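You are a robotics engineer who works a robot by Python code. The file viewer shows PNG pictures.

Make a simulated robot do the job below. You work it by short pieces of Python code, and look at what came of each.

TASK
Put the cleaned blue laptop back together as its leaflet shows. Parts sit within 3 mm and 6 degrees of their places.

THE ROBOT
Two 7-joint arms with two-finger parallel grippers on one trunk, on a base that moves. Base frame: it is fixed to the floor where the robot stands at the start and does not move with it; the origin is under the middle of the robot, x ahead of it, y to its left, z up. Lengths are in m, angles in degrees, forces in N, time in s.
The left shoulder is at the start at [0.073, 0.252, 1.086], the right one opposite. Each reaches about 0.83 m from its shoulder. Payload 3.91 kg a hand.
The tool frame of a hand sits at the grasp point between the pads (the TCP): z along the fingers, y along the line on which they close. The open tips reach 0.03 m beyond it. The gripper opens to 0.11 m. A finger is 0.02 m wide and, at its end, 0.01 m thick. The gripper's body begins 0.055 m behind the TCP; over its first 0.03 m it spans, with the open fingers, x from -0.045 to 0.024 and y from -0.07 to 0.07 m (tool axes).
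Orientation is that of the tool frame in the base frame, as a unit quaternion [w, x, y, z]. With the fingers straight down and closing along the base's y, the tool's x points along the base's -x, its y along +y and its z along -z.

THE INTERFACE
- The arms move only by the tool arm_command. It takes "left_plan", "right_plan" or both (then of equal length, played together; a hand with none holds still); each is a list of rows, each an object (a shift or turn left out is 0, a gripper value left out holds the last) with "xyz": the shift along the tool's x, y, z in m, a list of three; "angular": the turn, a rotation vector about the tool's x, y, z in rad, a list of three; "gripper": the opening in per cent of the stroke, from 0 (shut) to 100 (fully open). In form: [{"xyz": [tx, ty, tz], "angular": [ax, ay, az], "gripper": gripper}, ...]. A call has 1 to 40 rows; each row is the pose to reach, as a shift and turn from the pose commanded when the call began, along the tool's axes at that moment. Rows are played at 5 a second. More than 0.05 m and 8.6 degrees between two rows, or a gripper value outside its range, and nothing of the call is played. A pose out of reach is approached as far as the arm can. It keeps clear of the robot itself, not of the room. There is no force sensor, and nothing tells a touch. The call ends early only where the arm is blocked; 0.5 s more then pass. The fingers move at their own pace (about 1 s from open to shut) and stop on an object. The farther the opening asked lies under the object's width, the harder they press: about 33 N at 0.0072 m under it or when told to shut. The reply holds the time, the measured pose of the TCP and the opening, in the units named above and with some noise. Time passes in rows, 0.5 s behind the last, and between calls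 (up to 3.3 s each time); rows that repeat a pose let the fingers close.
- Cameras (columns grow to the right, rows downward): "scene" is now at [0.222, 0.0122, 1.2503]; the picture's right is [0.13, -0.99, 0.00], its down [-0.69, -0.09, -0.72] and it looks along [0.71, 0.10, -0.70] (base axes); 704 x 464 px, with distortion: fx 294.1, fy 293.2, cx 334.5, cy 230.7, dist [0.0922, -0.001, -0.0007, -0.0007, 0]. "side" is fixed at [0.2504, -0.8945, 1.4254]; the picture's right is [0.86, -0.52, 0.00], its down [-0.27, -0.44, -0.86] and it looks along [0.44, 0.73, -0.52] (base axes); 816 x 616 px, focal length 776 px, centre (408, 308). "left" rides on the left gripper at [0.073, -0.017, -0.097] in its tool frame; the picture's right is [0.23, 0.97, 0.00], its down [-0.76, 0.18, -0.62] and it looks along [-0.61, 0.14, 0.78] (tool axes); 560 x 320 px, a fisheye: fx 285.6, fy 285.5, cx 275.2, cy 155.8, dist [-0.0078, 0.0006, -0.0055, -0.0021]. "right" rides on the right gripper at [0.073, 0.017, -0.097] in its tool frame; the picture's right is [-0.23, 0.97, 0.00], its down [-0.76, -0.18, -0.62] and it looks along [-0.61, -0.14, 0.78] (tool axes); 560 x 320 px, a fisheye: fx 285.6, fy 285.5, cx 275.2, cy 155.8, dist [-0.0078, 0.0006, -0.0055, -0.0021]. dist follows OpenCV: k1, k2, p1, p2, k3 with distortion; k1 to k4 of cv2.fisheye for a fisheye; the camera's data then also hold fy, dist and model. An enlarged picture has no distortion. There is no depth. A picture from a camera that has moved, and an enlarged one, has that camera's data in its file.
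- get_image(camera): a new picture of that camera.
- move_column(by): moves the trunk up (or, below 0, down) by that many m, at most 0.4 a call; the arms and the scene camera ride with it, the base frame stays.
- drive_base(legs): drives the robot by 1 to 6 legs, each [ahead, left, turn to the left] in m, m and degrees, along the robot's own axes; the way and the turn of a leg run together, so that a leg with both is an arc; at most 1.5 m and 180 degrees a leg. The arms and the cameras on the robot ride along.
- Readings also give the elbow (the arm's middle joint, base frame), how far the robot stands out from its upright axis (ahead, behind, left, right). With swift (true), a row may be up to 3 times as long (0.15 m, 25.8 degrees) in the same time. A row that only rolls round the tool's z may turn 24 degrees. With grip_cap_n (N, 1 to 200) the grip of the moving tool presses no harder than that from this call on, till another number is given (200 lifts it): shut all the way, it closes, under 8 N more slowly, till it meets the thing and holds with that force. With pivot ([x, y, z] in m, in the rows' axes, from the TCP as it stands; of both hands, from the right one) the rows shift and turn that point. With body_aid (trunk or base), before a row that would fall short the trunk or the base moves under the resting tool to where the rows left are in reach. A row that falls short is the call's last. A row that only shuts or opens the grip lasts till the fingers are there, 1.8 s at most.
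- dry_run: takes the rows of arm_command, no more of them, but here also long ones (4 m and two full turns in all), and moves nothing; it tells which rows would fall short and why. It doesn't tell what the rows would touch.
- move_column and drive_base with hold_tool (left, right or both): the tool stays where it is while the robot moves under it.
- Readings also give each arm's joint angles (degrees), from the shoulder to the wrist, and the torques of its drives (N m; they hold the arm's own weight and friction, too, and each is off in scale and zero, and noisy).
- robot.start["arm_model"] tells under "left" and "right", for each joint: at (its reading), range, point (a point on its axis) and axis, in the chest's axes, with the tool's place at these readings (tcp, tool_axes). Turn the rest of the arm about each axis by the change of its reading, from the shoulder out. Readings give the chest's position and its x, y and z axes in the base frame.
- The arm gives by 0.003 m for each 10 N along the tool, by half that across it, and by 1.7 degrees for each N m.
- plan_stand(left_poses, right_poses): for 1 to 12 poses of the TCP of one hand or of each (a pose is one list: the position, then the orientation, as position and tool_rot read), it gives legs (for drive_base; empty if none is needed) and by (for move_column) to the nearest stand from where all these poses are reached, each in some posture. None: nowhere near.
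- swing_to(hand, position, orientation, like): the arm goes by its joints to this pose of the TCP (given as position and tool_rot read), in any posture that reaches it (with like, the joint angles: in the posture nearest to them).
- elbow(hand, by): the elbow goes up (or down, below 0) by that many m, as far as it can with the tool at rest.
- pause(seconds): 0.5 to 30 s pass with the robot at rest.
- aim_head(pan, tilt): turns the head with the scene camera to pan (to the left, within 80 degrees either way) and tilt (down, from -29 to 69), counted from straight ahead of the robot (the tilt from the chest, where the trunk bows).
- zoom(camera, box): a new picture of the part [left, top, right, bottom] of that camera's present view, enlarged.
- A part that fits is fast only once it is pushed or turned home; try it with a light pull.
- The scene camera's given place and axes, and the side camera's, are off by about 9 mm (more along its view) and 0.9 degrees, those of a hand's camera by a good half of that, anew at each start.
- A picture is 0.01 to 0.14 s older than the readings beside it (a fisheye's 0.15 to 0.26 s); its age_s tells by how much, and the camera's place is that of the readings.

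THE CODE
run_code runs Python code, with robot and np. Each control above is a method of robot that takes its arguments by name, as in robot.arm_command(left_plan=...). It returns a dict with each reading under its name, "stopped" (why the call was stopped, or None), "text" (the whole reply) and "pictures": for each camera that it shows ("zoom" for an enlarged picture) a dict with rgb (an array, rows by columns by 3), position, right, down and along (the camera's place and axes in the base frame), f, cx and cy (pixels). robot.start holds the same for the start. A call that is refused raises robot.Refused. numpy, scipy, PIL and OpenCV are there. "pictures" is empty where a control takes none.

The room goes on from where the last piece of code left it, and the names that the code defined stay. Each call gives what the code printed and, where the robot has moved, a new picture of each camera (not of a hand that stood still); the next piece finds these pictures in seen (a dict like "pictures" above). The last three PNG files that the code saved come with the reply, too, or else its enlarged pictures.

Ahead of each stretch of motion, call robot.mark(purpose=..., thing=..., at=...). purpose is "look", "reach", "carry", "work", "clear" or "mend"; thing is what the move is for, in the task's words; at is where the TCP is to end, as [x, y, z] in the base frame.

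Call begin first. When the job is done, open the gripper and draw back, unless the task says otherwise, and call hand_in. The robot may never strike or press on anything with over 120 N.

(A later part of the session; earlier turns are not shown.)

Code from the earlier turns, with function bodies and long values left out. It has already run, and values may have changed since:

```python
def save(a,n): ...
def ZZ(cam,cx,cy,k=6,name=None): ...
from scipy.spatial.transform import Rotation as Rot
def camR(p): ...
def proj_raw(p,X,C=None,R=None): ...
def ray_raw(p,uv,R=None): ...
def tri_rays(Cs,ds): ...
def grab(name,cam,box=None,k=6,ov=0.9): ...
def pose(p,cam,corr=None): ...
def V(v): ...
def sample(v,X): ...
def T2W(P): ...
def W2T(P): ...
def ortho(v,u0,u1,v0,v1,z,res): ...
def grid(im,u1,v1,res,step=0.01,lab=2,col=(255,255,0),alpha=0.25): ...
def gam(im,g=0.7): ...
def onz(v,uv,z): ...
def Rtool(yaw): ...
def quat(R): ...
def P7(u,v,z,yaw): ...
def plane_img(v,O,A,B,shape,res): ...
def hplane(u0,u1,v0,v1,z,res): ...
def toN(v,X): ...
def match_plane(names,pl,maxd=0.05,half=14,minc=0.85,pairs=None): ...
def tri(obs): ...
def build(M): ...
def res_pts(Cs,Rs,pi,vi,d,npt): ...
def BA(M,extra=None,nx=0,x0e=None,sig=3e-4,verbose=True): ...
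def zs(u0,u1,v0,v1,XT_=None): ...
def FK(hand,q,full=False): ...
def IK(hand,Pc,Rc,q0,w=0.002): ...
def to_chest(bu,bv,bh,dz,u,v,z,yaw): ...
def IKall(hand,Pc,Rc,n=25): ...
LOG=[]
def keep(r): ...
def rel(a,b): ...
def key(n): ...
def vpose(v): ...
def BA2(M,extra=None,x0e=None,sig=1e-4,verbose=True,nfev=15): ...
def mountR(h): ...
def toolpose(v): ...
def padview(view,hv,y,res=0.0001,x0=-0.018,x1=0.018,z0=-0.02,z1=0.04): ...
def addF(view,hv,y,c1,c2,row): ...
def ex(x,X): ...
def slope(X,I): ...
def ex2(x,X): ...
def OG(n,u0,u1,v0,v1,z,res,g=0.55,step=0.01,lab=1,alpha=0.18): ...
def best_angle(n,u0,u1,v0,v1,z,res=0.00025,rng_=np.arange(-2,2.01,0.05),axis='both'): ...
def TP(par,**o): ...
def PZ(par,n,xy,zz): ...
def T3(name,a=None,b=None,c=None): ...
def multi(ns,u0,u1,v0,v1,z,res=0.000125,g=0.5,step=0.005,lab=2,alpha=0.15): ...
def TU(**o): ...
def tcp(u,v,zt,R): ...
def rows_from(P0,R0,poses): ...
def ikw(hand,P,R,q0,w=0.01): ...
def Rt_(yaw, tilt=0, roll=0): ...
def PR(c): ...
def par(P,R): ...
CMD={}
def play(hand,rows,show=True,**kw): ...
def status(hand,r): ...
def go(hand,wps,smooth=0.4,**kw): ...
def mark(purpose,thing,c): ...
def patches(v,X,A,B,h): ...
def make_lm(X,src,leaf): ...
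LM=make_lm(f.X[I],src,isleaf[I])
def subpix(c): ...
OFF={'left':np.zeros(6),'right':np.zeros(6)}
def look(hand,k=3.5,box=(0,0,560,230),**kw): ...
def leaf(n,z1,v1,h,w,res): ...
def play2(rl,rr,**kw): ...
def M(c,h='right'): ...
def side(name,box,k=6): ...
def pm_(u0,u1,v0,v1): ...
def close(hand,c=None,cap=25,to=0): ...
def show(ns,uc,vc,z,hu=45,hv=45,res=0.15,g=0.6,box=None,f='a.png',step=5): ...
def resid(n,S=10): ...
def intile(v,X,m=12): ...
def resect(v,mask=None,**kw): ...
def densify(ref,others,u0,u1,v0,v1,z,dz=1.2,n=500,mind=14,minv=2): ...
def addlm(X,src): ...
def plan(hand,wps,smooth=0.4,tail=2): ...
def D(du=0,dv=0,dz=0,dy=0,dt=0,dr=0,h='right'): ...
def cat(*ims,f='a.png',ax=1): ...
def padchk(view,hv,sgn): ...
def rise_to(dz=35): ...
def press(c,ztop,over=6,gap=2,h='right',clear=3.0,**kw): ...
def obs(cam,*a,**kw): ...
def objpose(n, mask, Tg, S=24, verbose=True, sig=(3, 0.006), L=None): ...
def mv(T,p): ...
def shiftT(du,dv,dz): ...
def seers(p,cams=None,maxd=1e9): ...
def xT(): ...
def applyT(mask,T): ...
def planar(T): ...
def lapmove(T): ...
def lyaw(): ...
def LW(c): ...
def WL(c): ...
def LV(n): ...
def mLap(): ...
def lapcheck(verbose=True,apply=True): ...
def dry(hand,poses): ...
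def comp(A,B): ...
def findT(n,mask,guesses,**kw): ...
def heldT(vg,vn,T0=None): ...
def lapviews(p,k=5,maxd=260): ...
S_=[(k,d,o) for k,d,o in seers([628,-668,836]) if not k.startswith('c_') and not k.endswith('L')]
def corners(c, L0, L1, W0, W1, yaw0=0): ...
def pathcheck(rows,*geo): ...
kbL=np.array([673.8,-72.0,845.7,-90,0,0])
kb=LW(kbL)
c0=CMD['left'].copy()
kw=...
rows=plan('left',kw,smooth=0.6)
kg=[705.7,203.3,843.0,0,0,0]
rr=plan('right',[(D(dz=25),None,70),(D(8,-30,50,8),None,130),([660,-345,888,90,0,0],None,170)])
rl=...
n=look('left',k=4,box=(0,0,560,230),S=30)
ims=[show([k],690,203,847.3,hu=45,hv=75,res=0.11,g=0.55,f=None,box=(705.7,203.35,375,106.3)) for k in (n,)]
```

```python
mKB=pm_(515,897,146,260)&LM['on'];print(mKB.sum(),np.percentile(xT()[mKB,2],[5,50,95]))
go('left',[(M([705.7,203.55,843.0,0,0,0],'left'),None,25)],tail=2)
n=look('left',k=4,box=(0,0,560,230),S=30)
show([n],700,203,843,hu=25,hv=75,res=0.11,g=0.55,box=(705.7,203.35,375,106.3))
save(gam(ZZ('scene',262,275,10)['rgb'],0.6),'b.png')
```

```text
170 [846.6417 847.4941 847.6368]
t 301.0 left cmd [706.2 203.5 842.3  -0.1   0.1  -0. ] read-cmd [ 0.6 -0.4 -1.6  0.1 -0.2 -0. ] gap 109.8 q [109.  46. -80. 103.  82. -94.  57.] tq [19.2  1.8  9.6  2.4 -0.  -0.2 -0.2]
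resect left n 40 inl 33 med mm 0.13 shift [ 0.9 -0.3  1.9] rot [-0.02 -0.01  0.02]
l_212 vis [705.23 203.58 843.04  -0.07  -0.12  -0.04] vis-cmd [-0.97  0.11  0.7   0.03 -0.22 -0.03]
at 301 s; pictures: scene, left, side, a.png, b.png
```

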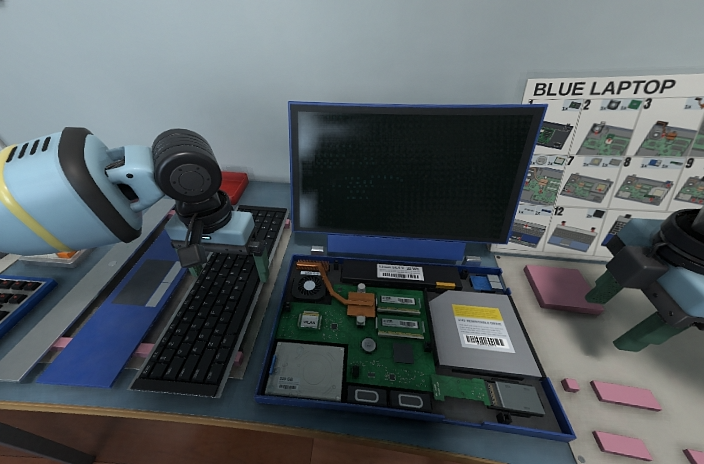

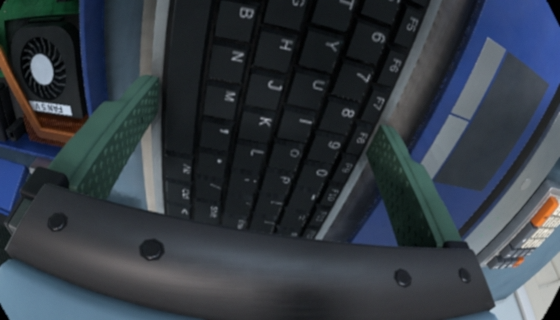

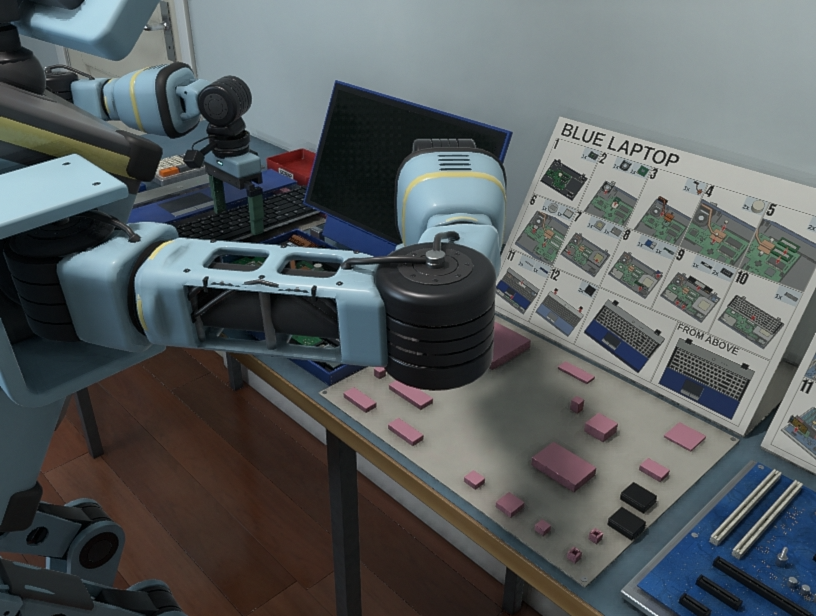

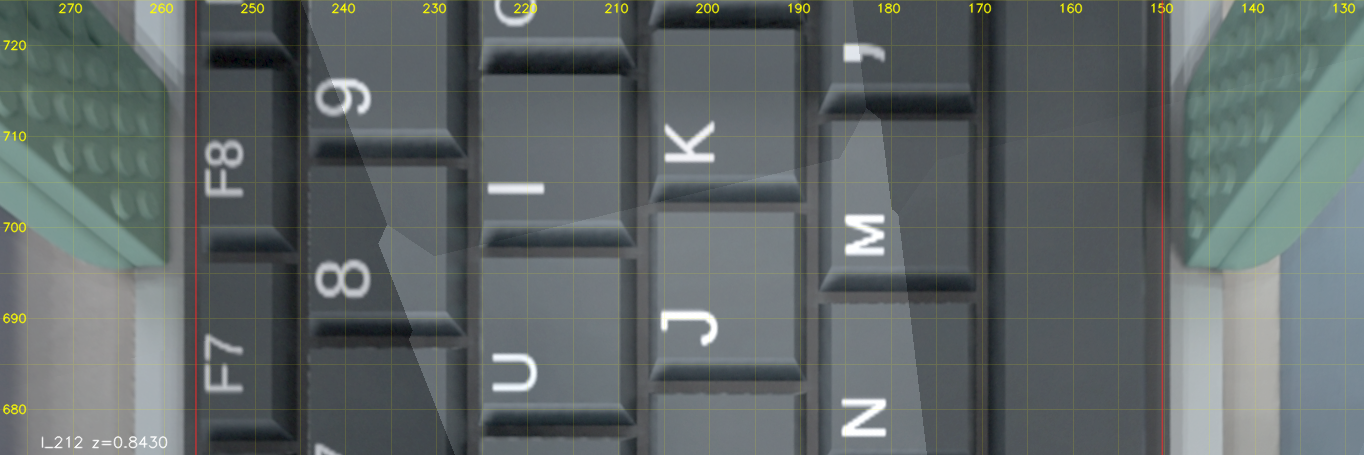

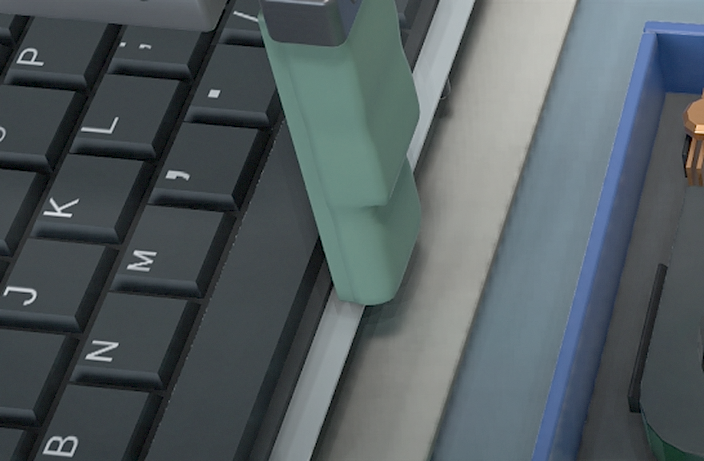

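```python
gp=close('left',cap=200);print(gp)
ng=look('left',k=4,box=(0,0,560,230),S=30)
LM['on']&=~pm_(515,897,146,260)
assert gp>98
mark('carry','keyboard',kb)
go('left',[(D(dz=22,h='left'),None,45)],tail=0)
nw=lapcheck();KC=[[518.1,150.2,847.2],[518.1,256.5,847.2],[893.3,150.2,847.2],[893.3,256.5,847.2]]
Th=objpose(nw,mKB,shiftT(0,0,21.5),sig=(3,0.01),S=30);print(mv(Th,KC))
n=look('left',k=4,box=(0,0,560,230),S=30)
Th=objpose(n,mKB,heldT(ng,n),sig=(3,0.01),S=30);print(mv(Th,KC),LOG[-1]['left_finger_gap'])
save(gam(ZZ('scene',215,300,3)['rgb'],0.6),'b.png')
```

```text
t 302.1 left cmd [706.2 203.5 842.3  -0.1   0.1  -0. ] read-cmd [ 0.5 -0.5 -1.6  0.1 -0.2 -0. ] gap 106.4 q [109.  46. -80. 103.  82. -94.  57.] tq [18.5  1.5  8.6  2.2  0.  -0.3 -0.2]
106.39999999999999
resect left n 41 inl 33 med mm 0.1 shift [ 0.8 -0.3  1.8] rot [-0.04 -0.01  0.01]
l_213 vis [705.25 203.44 843.05  -0.1   -0.06   0.09] vis-cmd [-0.94 -0.03  0.71  0.01 -0.15  0.1 ]
t 303.7 left cmd [706.2 203.5 864.3  -0.1   0.1  -0. ] read-cmd [ 0.1  0.5 -1.6  0.1 -0.2 -0. ] gap 106.4 q [110.  46. -78. 103.  84. -96.  57.] tq [21.2  0.8 10.6  1.9  0.  -0.4 -0.2]
laptop moved [[0.0, -0.1], [0.2, 0.0]]
part in c_214 n 121 inl 116 med 0.04 rot(u,v,z) [ 0.01 -0.03  0.02]
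[[518.1 150.7 868.9]
 [518.1 257.  868.9]
 [893.3 150.8 869.1]
 [893.3 257.1 869.1]]
resect left n 6 inl 5 med mm 0.14 shift [ 0.8 -1.1  1.3] rot [-0.01 -0.01 -0.14]
l_215 vis [705.19 203.75 864.78  -0.13  -0.05   0.06] vis-cmd [-1.    0.28  0.45 -0.03 -0.15  0.06]
part in l_215 n 83 inl 68 med 0.08 rot(u,v,z) [ 0.09  0.04 -0.04]
[[518.  150.6 869.1]
 [518.  256.9 869.2]
 [893.2 150.4 868.8]
 [893.2 256.7 869. ]] 0.1064
at 304 s; pictures: scene, left, side, b.png
```

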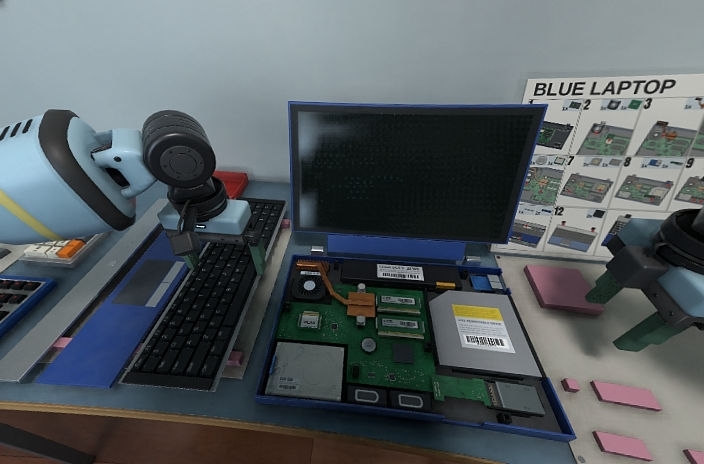

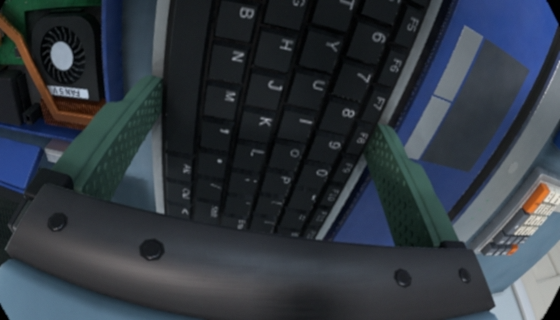

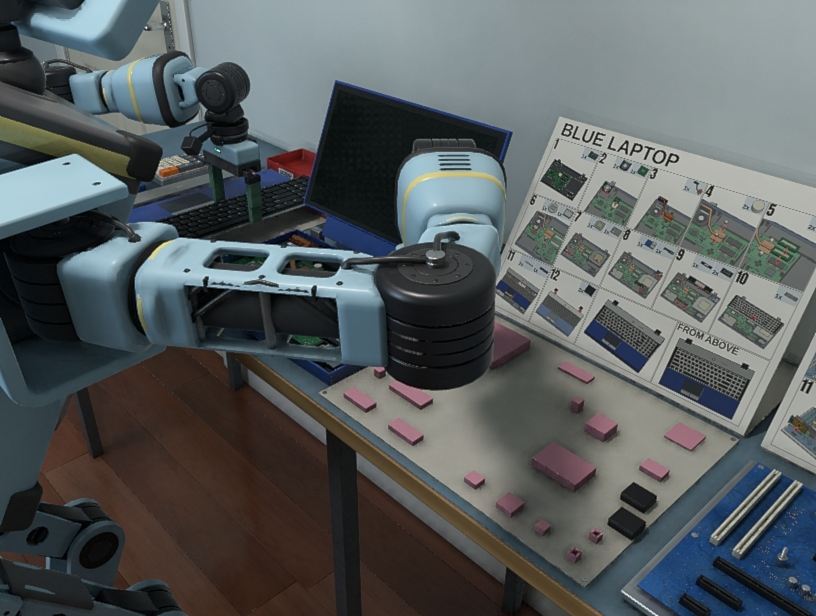

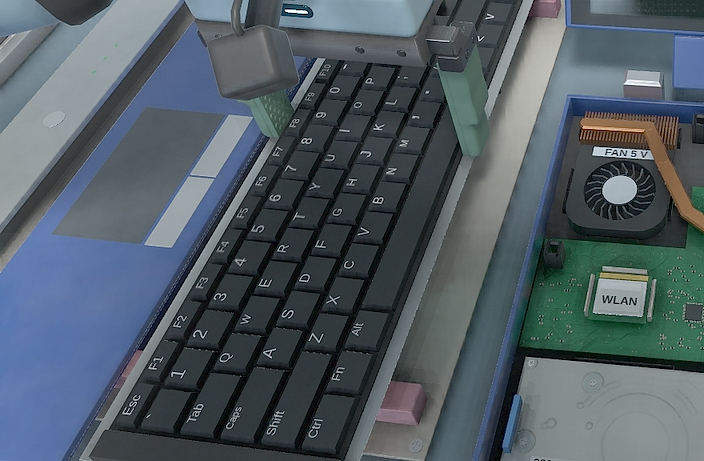

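```python
a=show(['c_144'],650,-72,836,hu=128,hv=192,res=0.27,g=0.6,f=None,step=500);b=show([LV(nw)],650,-72,836,hu=128,hv=192,res=0.27,g=0.6,f=None,step=500)
save(a,'a.png');save(b,'b.png')
kbL=np.array([673.85+0.1,-72.1+0.45,845.85,-90,0,0]);kb=LW(kbL)
kw=[([690,206,885,0,0,0],None,80),([630,218,890,-4,0,0],None,140),([572,208,890,-24,0,0],None,130),([568,135,890,-55,0,0],None,130),([622,10,886,-81,0,0],None,150),(M(kb+[-3,10,28,0,0,0],'left'),None,130),(M(kb+[0,0,11,0,0,0],'left'),None,45)]
rows=plan('left',kw,smooth=0.6)
pathcheck(rows[::2],-187.2,188.2,-60,60);dry('left',[k[0] for k in kw])
```

```text
[704. 204. 867.  -0.   0.  -0.] max u near screen None min u 517.0 min v 143.0
[686. 207. 880.  -1.   0.  -0.] max u near screen None min u 499.0 min v 145.0
[642. 214. 889.  -5.   0.   0.] max u near screen None min u 450.0 min v 139.0
[595. 211. 890. -17.   0.   0.] max u near screen 773.0 min u 398.0 min v 99.0
[572. 188. 890. -32.   0.   0.] max u near screen 761.0 min u 382.0 min v 36.0
[570. 150. 890. -48.   0.   0.] max u near screen 745.0 min u 400.0 min v -30.0
[582. 104. 889. -61.   0.   0.] max u near screen 727.0 min u 439.0 min v -90.0
[605.  50. 887. -73.   0.  -0.] max u near screen 718.0 min u 492.0 min v -148.0
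[629.  -1. 884. -81.   0.  -0.] max u near screen 714.0 min u 542.0 min v -196.0
[655. -45. 877. -86.   0.  -0.] max u near screen 725.0 min u 582.0 min v -237.0
[671. -74. 867. -88.   0.  -0.] max u near screen 733.0 min u 605.0 min v -264.0
[674. -82. 858. -88.   0.  -0.] max u near screen 735.0 min u 608.0 min v -272.0
[674. -82. 856. -88.   0.  -0.] max u near screen 735.0 min u 609.0 min v -272.0
every row is in reach
at 304 s; pictures: scene, side, a.png, b.png
```

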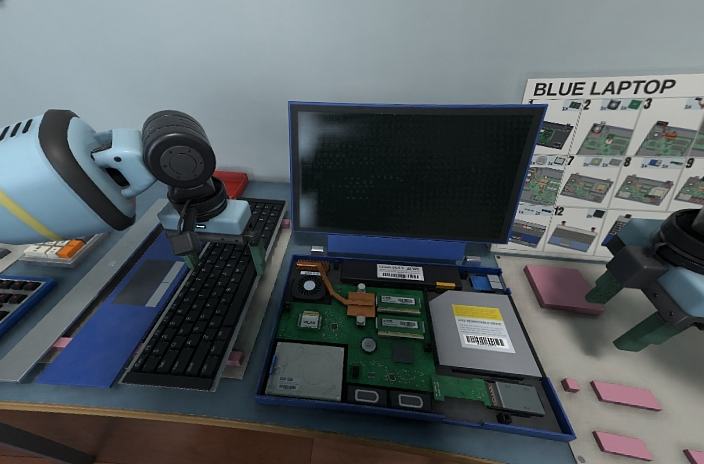

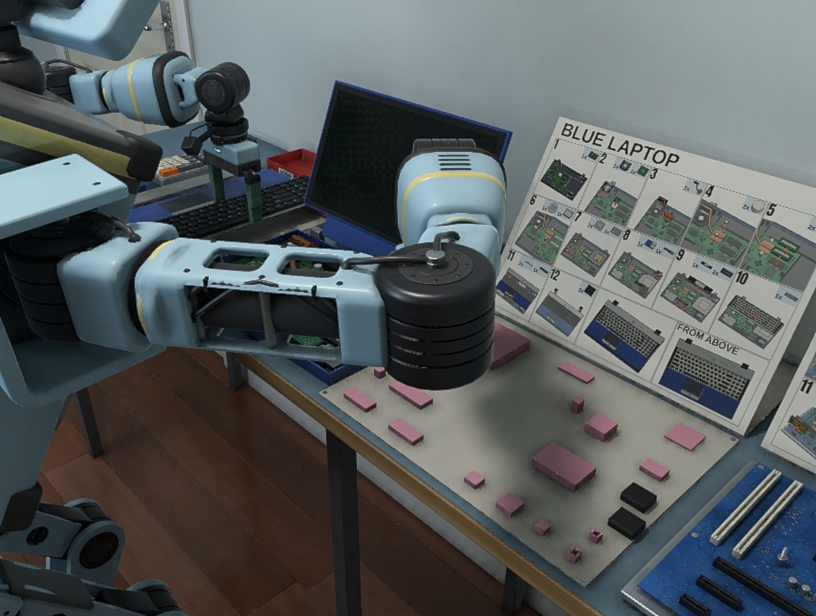

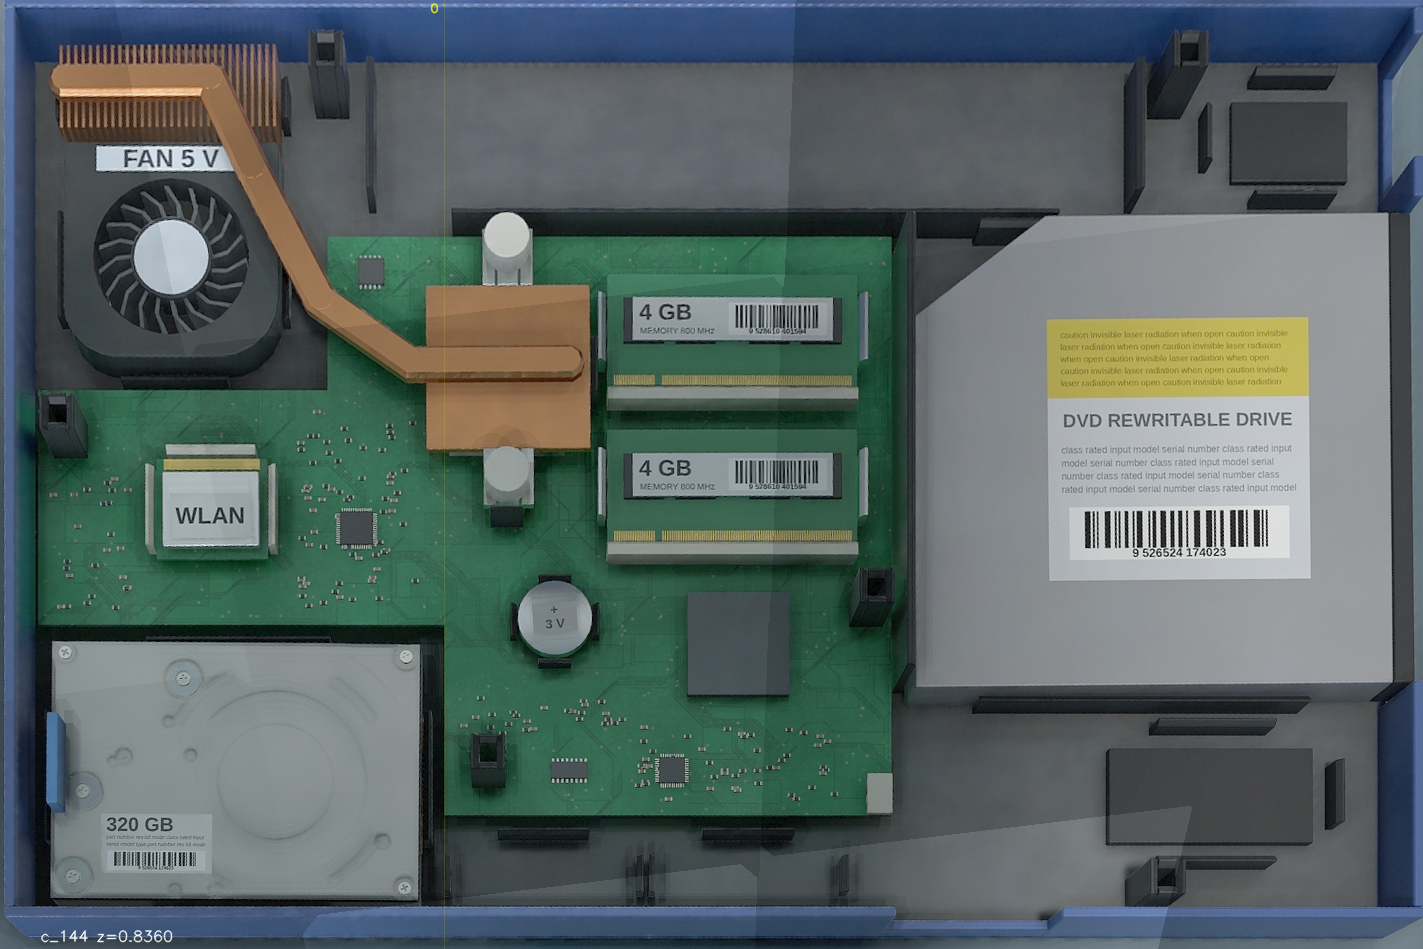

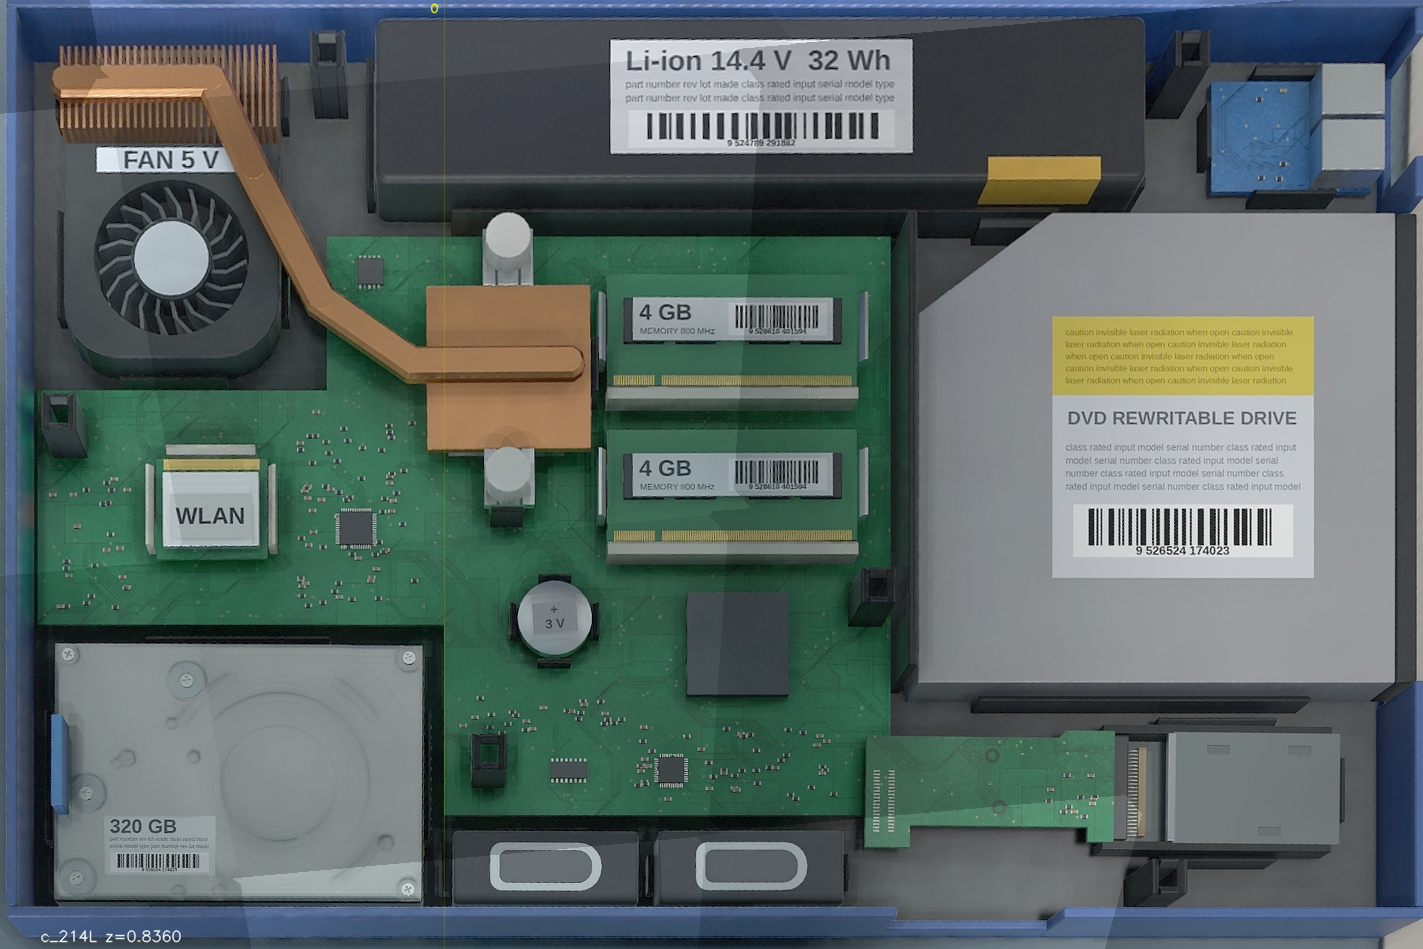

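```python
nr=look('right',k=4,box=(100,120,460,240))
a=[show([k],605,-190,839.3,hu=22,hv=80,res=0.11,g=0.5,f=None) for k in ('c_144',LV(nw),LV(nr))]
cat(*a,ax=0,f='a.png')
a=[show([k],712,-190,839.3,hu=18,hv=80,res=0.11,g=0.5,f=None) for k in ('c_144',LV(nw),LV(nr))]
a.append(show(['r_109'],712,-190,826.5,hu=18,hv=80,res=0.11,g=0.5,f=None))
cat(*a,ax=0,f='b.png')
```

```text
resect right n 95 inl 94 med mm 0.06 shift [ 0.4 -1.2  0.8] rot [-0.02  0.01 -0.01]
r_216 vis [ 659.75 -345.11  889.89   90.13   -0.04   -0.12] vis-cmd [-0.25 -0.11  1.89  0.13 -0.04 -0.12]
at 304 s; pictures: a.png, b.png
```

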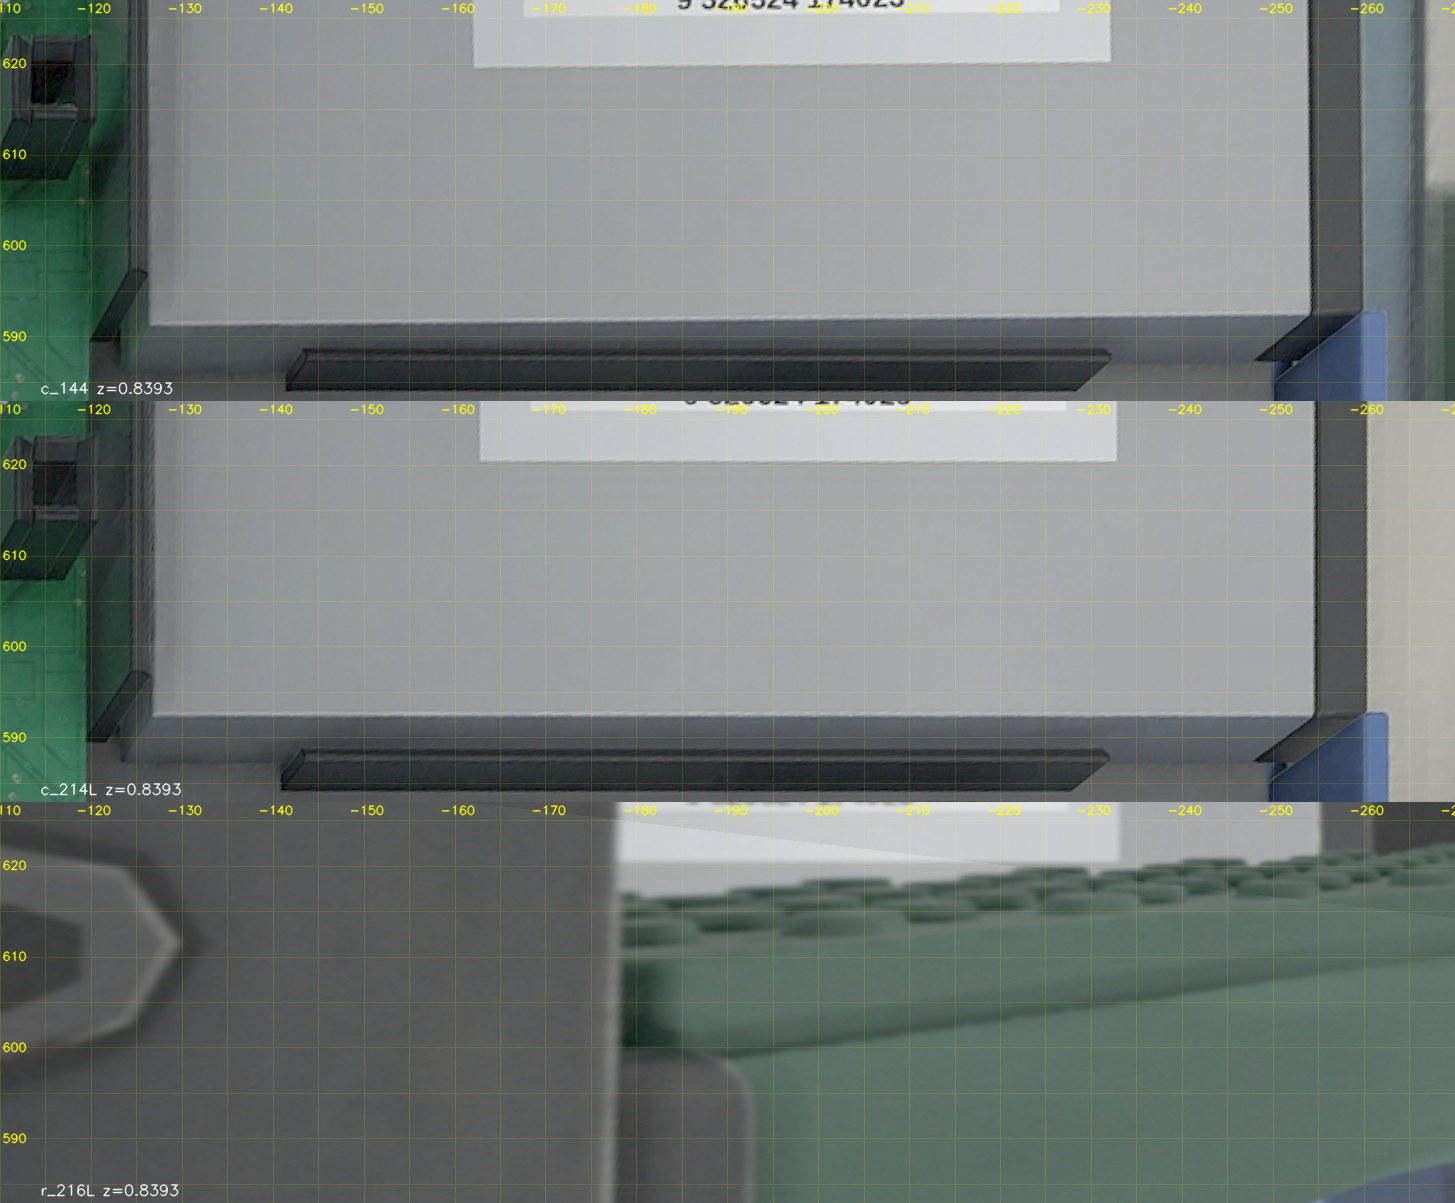

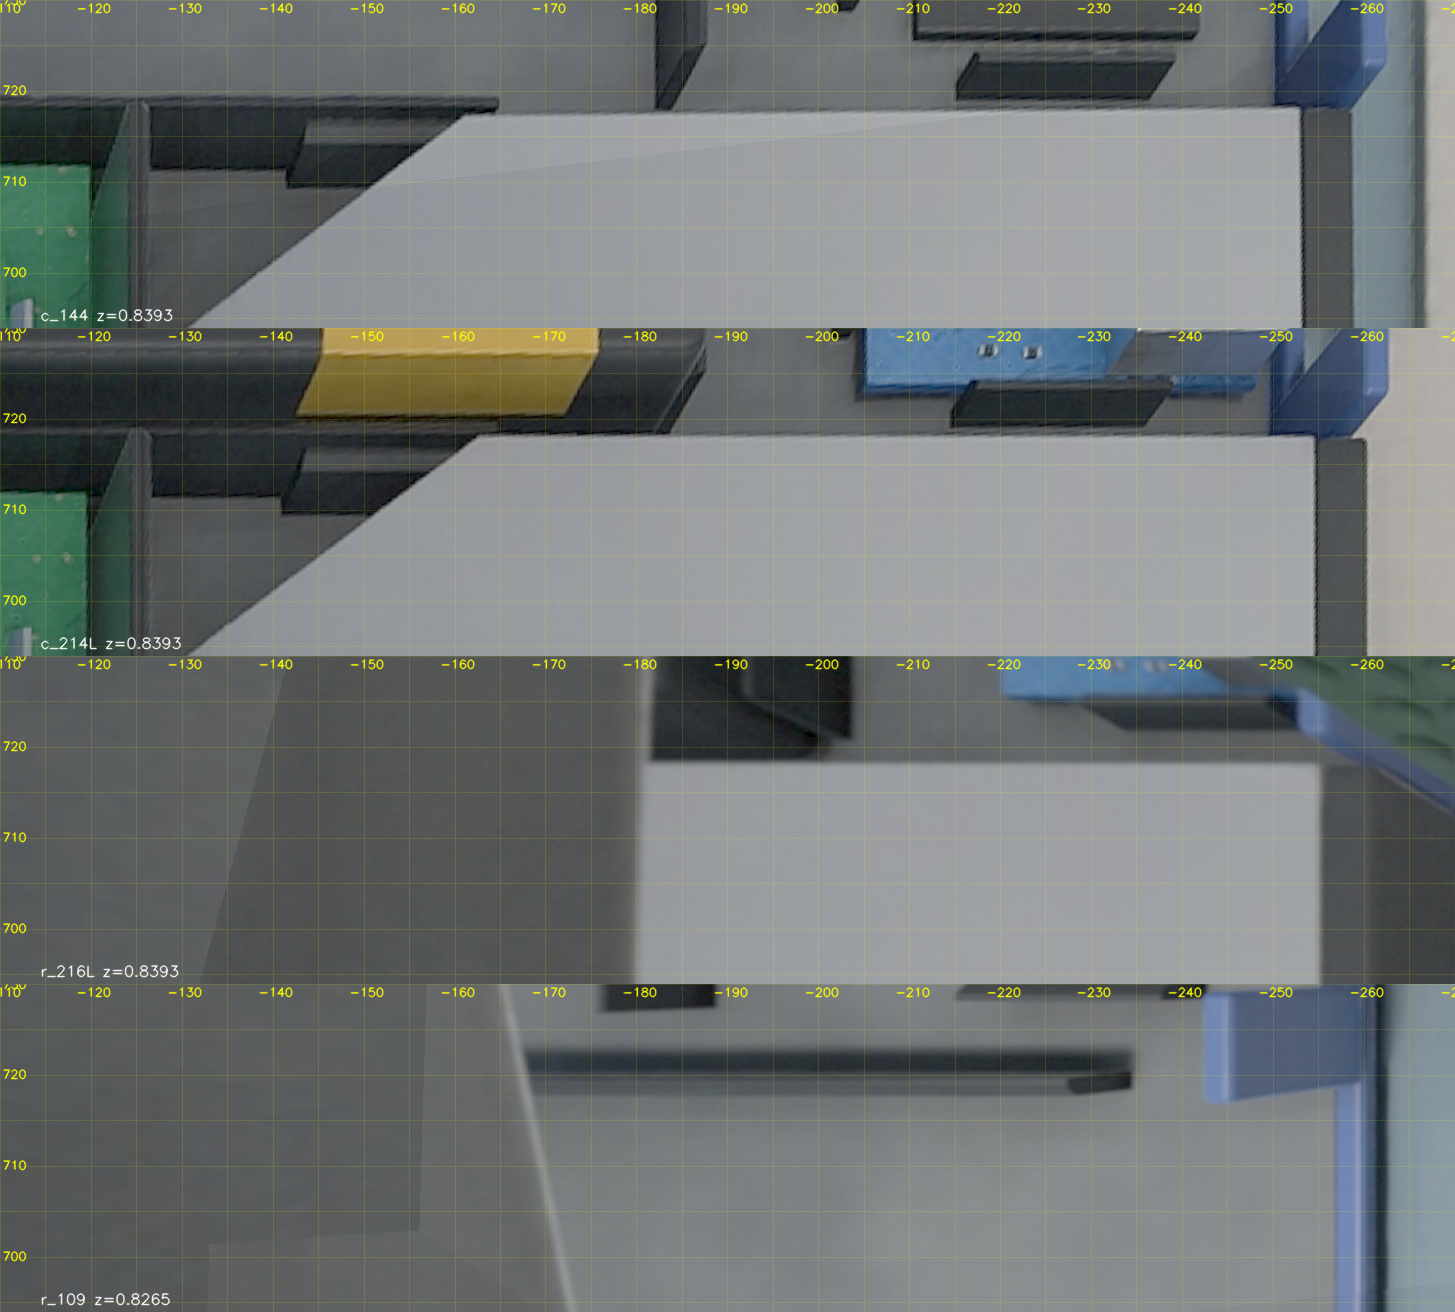

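```python
r=play('left',rows)
nw=lapcheck()
def rotT(yaw,p0,p1):
    R=Rot.from_euler('z',yaw,degrees=True).as_matrix();return R,T2W(np.array(p1)/1000)-R@T2W(np.array(p0)/1000)
n=look('left',k=4,box=(0,0,560,230),S=30);print(WL(V(n)['tip']).round(2),r['left_finger_gap'])
KP=[[531.1,191.45,837],[748.6,145.25,837]]
for k in (n,nw):
    Th=objpose(LV(k),mKB,heldT(ng,LV(n)),sig=(1,0.006),S=24)
    if Th: print(mv(Th,KC).tolist(),'\n pegs',mv(Th,KP).tolist())
save(gam(ZZ('scene',400,340,2.2)['rgb'],0.6),'b.png')
```

```text
t 309.0 left cmd [674.5 -82.5 856.4 -88.2   0.1  -0.1] read-cmd [-0.2 -0.6 -1.1  0.3  0.1  0. ] gap 106.4 q [114.   3. -84.  84.  82. -95.  -8.] tq [22.4  0.  10.4  2.2 -0.  -0.3 -0.2]
laptop moved [[0.1, 0.0], [0.1, 0.0]]
resect left n 23 inl 22 med mm 0.04 shift [-0.1 -1.1  1.5] rot [-0.06 -0.01 -0.  ]
l_218 vis [673.8  -82.74 857.39 -87.95   0.22  -0.04] vis-cmd [-0.68 -0.23  0.99  0.26  0.07  0.02]
[674.26 -72.17 857.39 -89.71   0.22  -0.04] 0.1064
part in l_218L n 84 inl 73 med 0.08 rot(u,v,z) [ -0.06  -0.31 -89.63]
[[619.8, 114.7, 860.7], [726.1, 115.4, 861.0], [622.2, -260.5, 862.3], [728.5, -259.8, 862.6]] 
 pegs [[661.1, 101.9, 850.7], [616.4, -115.9, 851.5]]
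part in c_217L n 130 inl 114 med 0.06 rot(u,v,z) [ -0.16  -0.22 -89.67]
[[620.4, 114.8, 860.9], [726.7, 115.4, 861.0], [622.6, -260.4, 862.5], [728.9, -259.8, 862.6]] 
 pegs [[661.8, 102.0, 850.8], [616.8, -115.8, 851.7]]
at 309 s; pictures: scene, left, side, b.png
```

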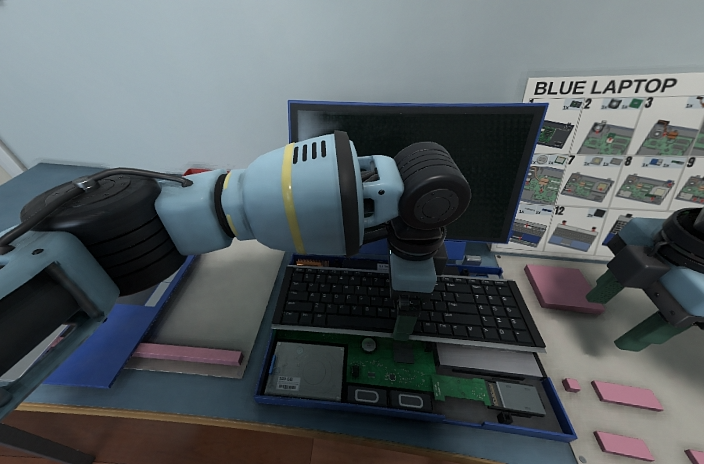

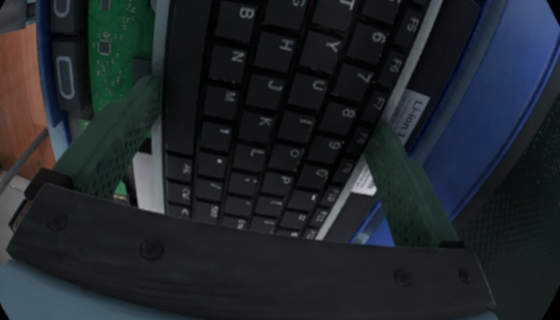

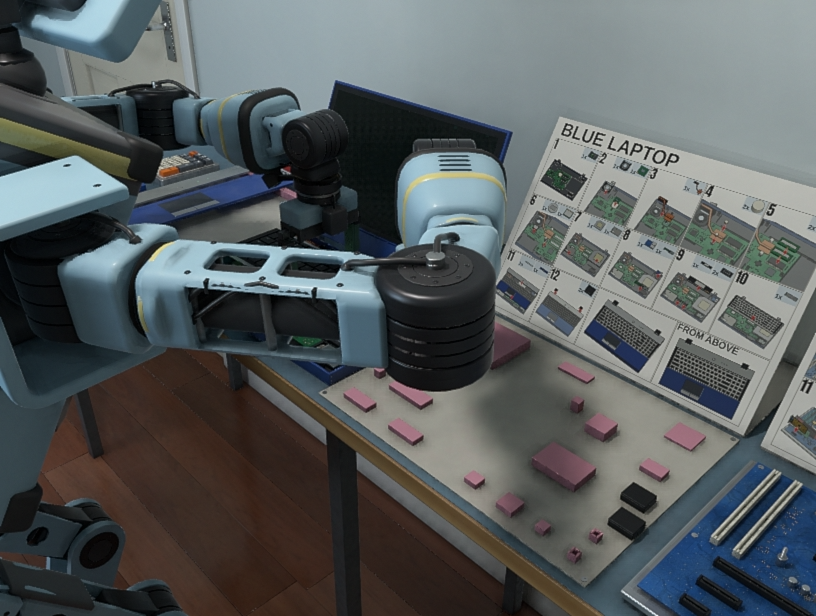

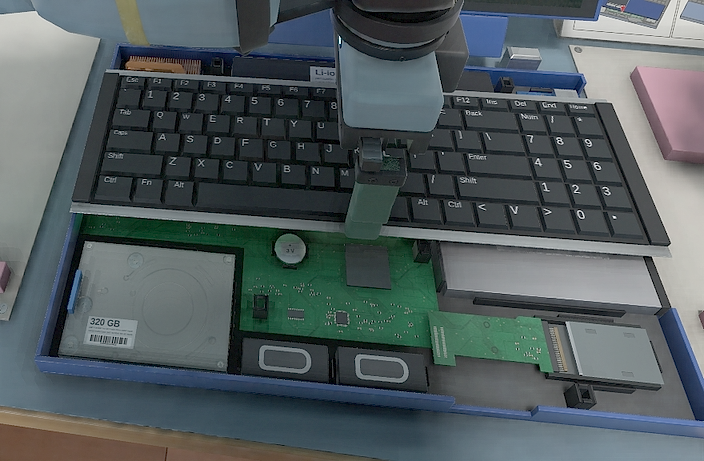

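```python
def kbcheck(hand=True):
    nw=lapcheck();n=look('left',k=4,box=(0,0,560,230),S=30);print('tip L',WL(V(n)['tip']).round(2),LOG[-1]['left_finger_gap'])
    for k in (n,nw):
        Th=objpose(LV(k),mKB,heldT(ng,LV(n)) if hand else TKB,sig=(1,0.006),S=24)
        if Th: print(mv(Th,KC).tolist(),'\n pegs',mv(Th,KP).tolist())
    return nw,n,Th
r=go('left',[(D(-0.55,0.45,-3.5,-0.33,-0.24,h='left'),None,12),(D(-0.55,0.45,-8.6,-0.33,-0.24,h='left'),None,10)],tail=2)
nw,n,Th=kbcheck()
save(gam(ZZ('scene',420,335,6)['rgb'],0.6),'b.png')
```

```text
t 310.9 left cmd [673.9 -82.1 847.8 -88.5  -0.1  -0.1] read-cmd [ 0.9 -0.8 -0.9  0.2  0.3  0.1] gap 106.4 q [113.   3. -84.  84.  82. -94.  -8.] tq [22.3  0.  10.5  2.8 -0.1 -0.1 -0.2]
laptop moved [[0.1, 0.0], [0.1, 0.0]]
resect left n 35 inl 34 med mm 0.03 shift [-0.1  0.1  1.6] rot [ 0.02  0.01 -0.03]
l_220 vis [673.46 -81.97 848.22 -88.39   0.18   0.05] vis-cmd [-0.48  0.09  0.42  0.16  0.27  0.11]
tip L [673.94 -71.39 848.22 -90.14   0.18   0.05] 0.1064
part in l_220L n 84 inl 73 med 0.08 rot(u,v,z) [ -0.1   -0.21 -90.06]
[[620.9, 115.9, 851.8], [727.2, 115.8, 851.9], [620.5, -259.3, 853.1], [726.8, -259.4, 853.2]] 
 pegs [[662.1, 102.8, 841.7], [615.7, -114.7, 842.3]]
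part in c_219L n 129 inl 116 med 0.06 rot(u,v,z) [ -0.13  -0.14 -90.07]
[[621.1, 115.9, 852.0], [727.4, 115.8, 852.0], [620.7, -259.3, 853.1], [727.0, -259.4, 853.1]] 
 pegs [[662.4, 102.8, 841.9], [615.9, -114.6, 842.5]]
at 311 s; pictures: scene, left, side, b.png
```

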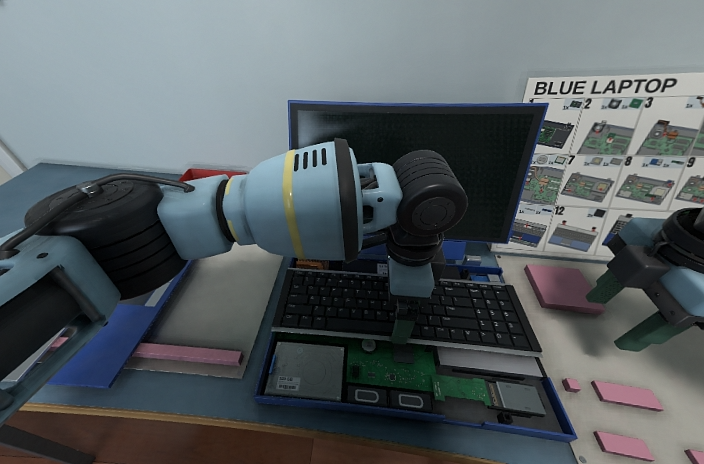

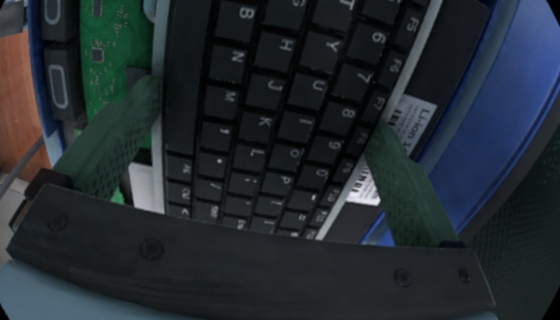

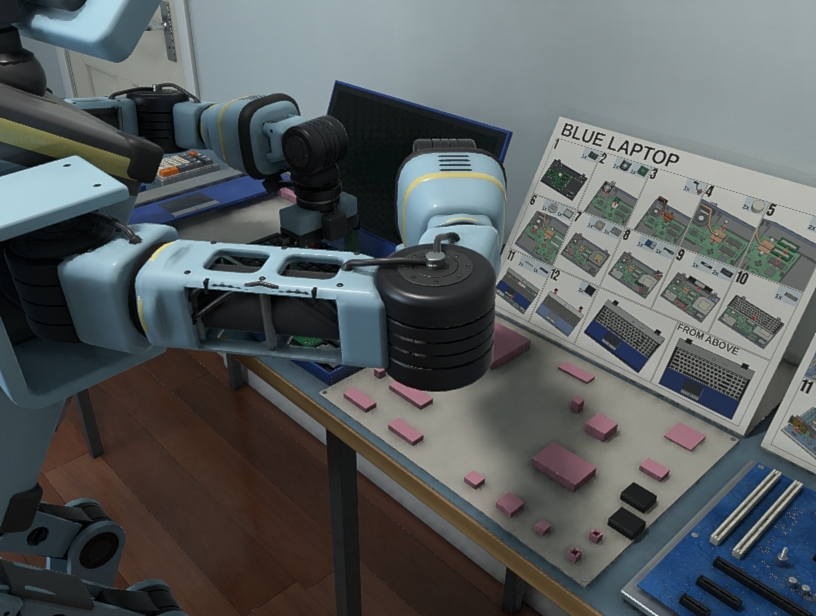

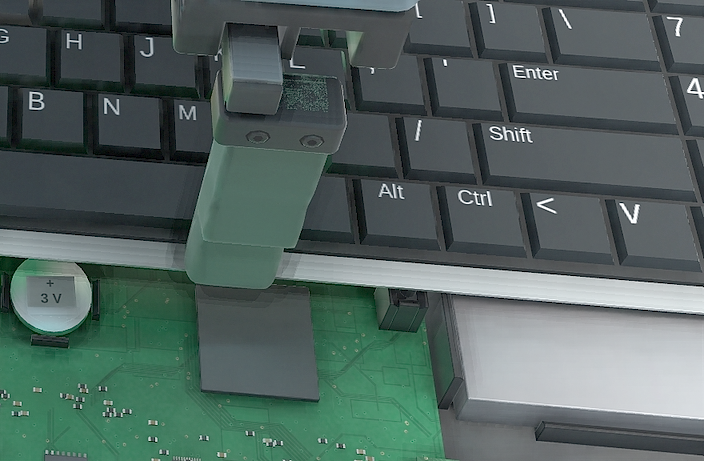

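```python
mark('work','keyboard',kb);c_in=CMD['left'].copy()
r=go('left',[(D(0,-0.2,-10.5,h='left'),None,10)],tail=1)
nw,n,Th=kbcheck()
save(gam(ZZ('scene',420,335,6)['rgb'],0.6),'b.png')
```

```text
t 313.0 left cmd [673.9 -82.3 837.3 -88.5  -0.1  -0.1] read-cmd [ 0.7 -0.6  8.3  0.2  0.1  0.1] gap 106.4 q [112.   3. -84.  83.  82. -94.  -8.] tq [14.  -1.   4.   1.6 -0.2  1.1 -0.1]
laptop moved [[0.1, 0.0], [0.1, -0.1]]
resect left n 41 inl 34 med mm 0.04 shift [-0.3 -0.9  0.6] rot [-0.03  0.05  0.03]
l_222 vis [673.26 -81.58 845.92 -88.38   0.01   0.02] vis-cmd [-0.67  0.69  8.62  0.16  0.11  0.08]
tip L [673.75 -70.99 845.92 -90.14   0.01   0.02] 0.1064
part in l_222L n 83 inl 72 med 0.08 rot(u,v,z) [  0.08  -0.08 -90.06]
[[620.7, 116.3, 850.1], [727.0, 116.1, 850.3], [620.3, -258.9, 850.1], [726.6, -259.1, 850.3]] 
 pegs [[661.9, 103.2, 840.0], [615.5, -114.2, 839.9]]
part in c_221L n 130 inl 114 med 0.06 rot(u,v,z) [ -0.     0.03 -90.08]
[[621.0, 116.3, 850.4], [727.3, 116.1, 850.4], [620.5, -258.9, 850.3], [726.8, -259.1, 850.2]] 
 pegs [[662.2, 103.2, 840.2], [615.8, -114.2, 840.1]]
at 313 s; pictures: scene, side, b.png
```

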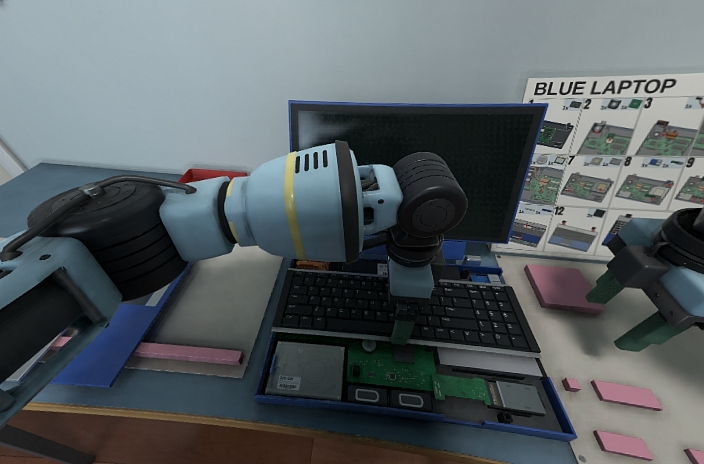

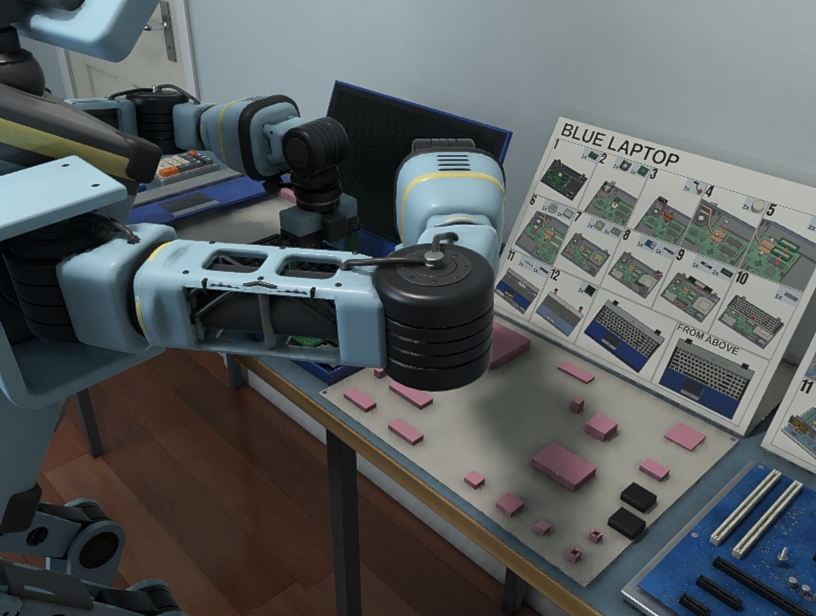

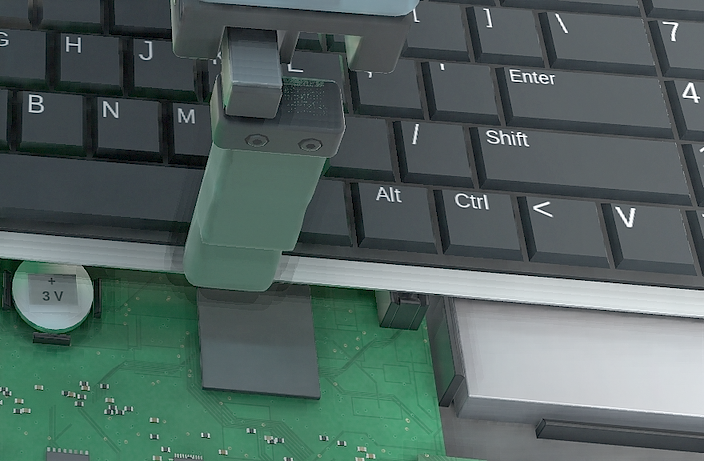

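```python
r=go('left',[(D(0,0.3,9.8,h='left'),None,14)],tail=1)
nw,n,Th=kbcheck()
save(gam(ZZ('scene',420,335,6)['rgb'],0.6),'b.png')
```

```text
t 314.7 left cmd [673.9 -82.  847.1 -88.5  -0.1  -0.1] read-cmd [ 0.7 -0.9 -1.5  0.2  0.1  0.1] gap 106.4 q [112.   3. -84.  84.  81. -94.  -8.] tq [24.9 -0.  11.4  2.8 -0.3 -0.5 -0. ]
laptop moved [[0.1, 0.0], [0.1, -0.1]]
resect left n 39 inl 32 med mm 0.04 shift [-0.4 -0.9  0.6] rot [-0.03  0.04  0.03]
l_224 vis [673.24 -81.55 845.93 -88.39   0.02   0.01] vis-cmd [-0.69  0.41 -1.17  0.16  0.11  0.07]
tip L [673.73 -70.96 845.93 -90.15   0.02   0.01] 0.1064
part in l_224L n 84 inl 72 med 0.08 rot(u,v,z) [  0.1   -0.1  -90.07]
[[620.7, 116.3, 850.1], [727.0, 116.2, 850.3], [620.2, -258.9, 850.1], [726.5, -259.0, 850.3]] 
 pegs [[662.0, 103.2, 840.0], [615.5, -114.2, 839.9]]
part in c_223L n 130 inl 114 med 0.06 rot(u,v,z) [  0.     0.02 -90.08]
[[621.0, 116.3, 850.4], [727.3, 116.1, 850.4], [620.5, -258.9, 850.3], [726.8, -259.1, 850.3]] 
 pegs [[662.3, 103.2, 840.2], [615.8, -114.2, 840.2]]
at 315 s; pictures: scene, side, b.png
```

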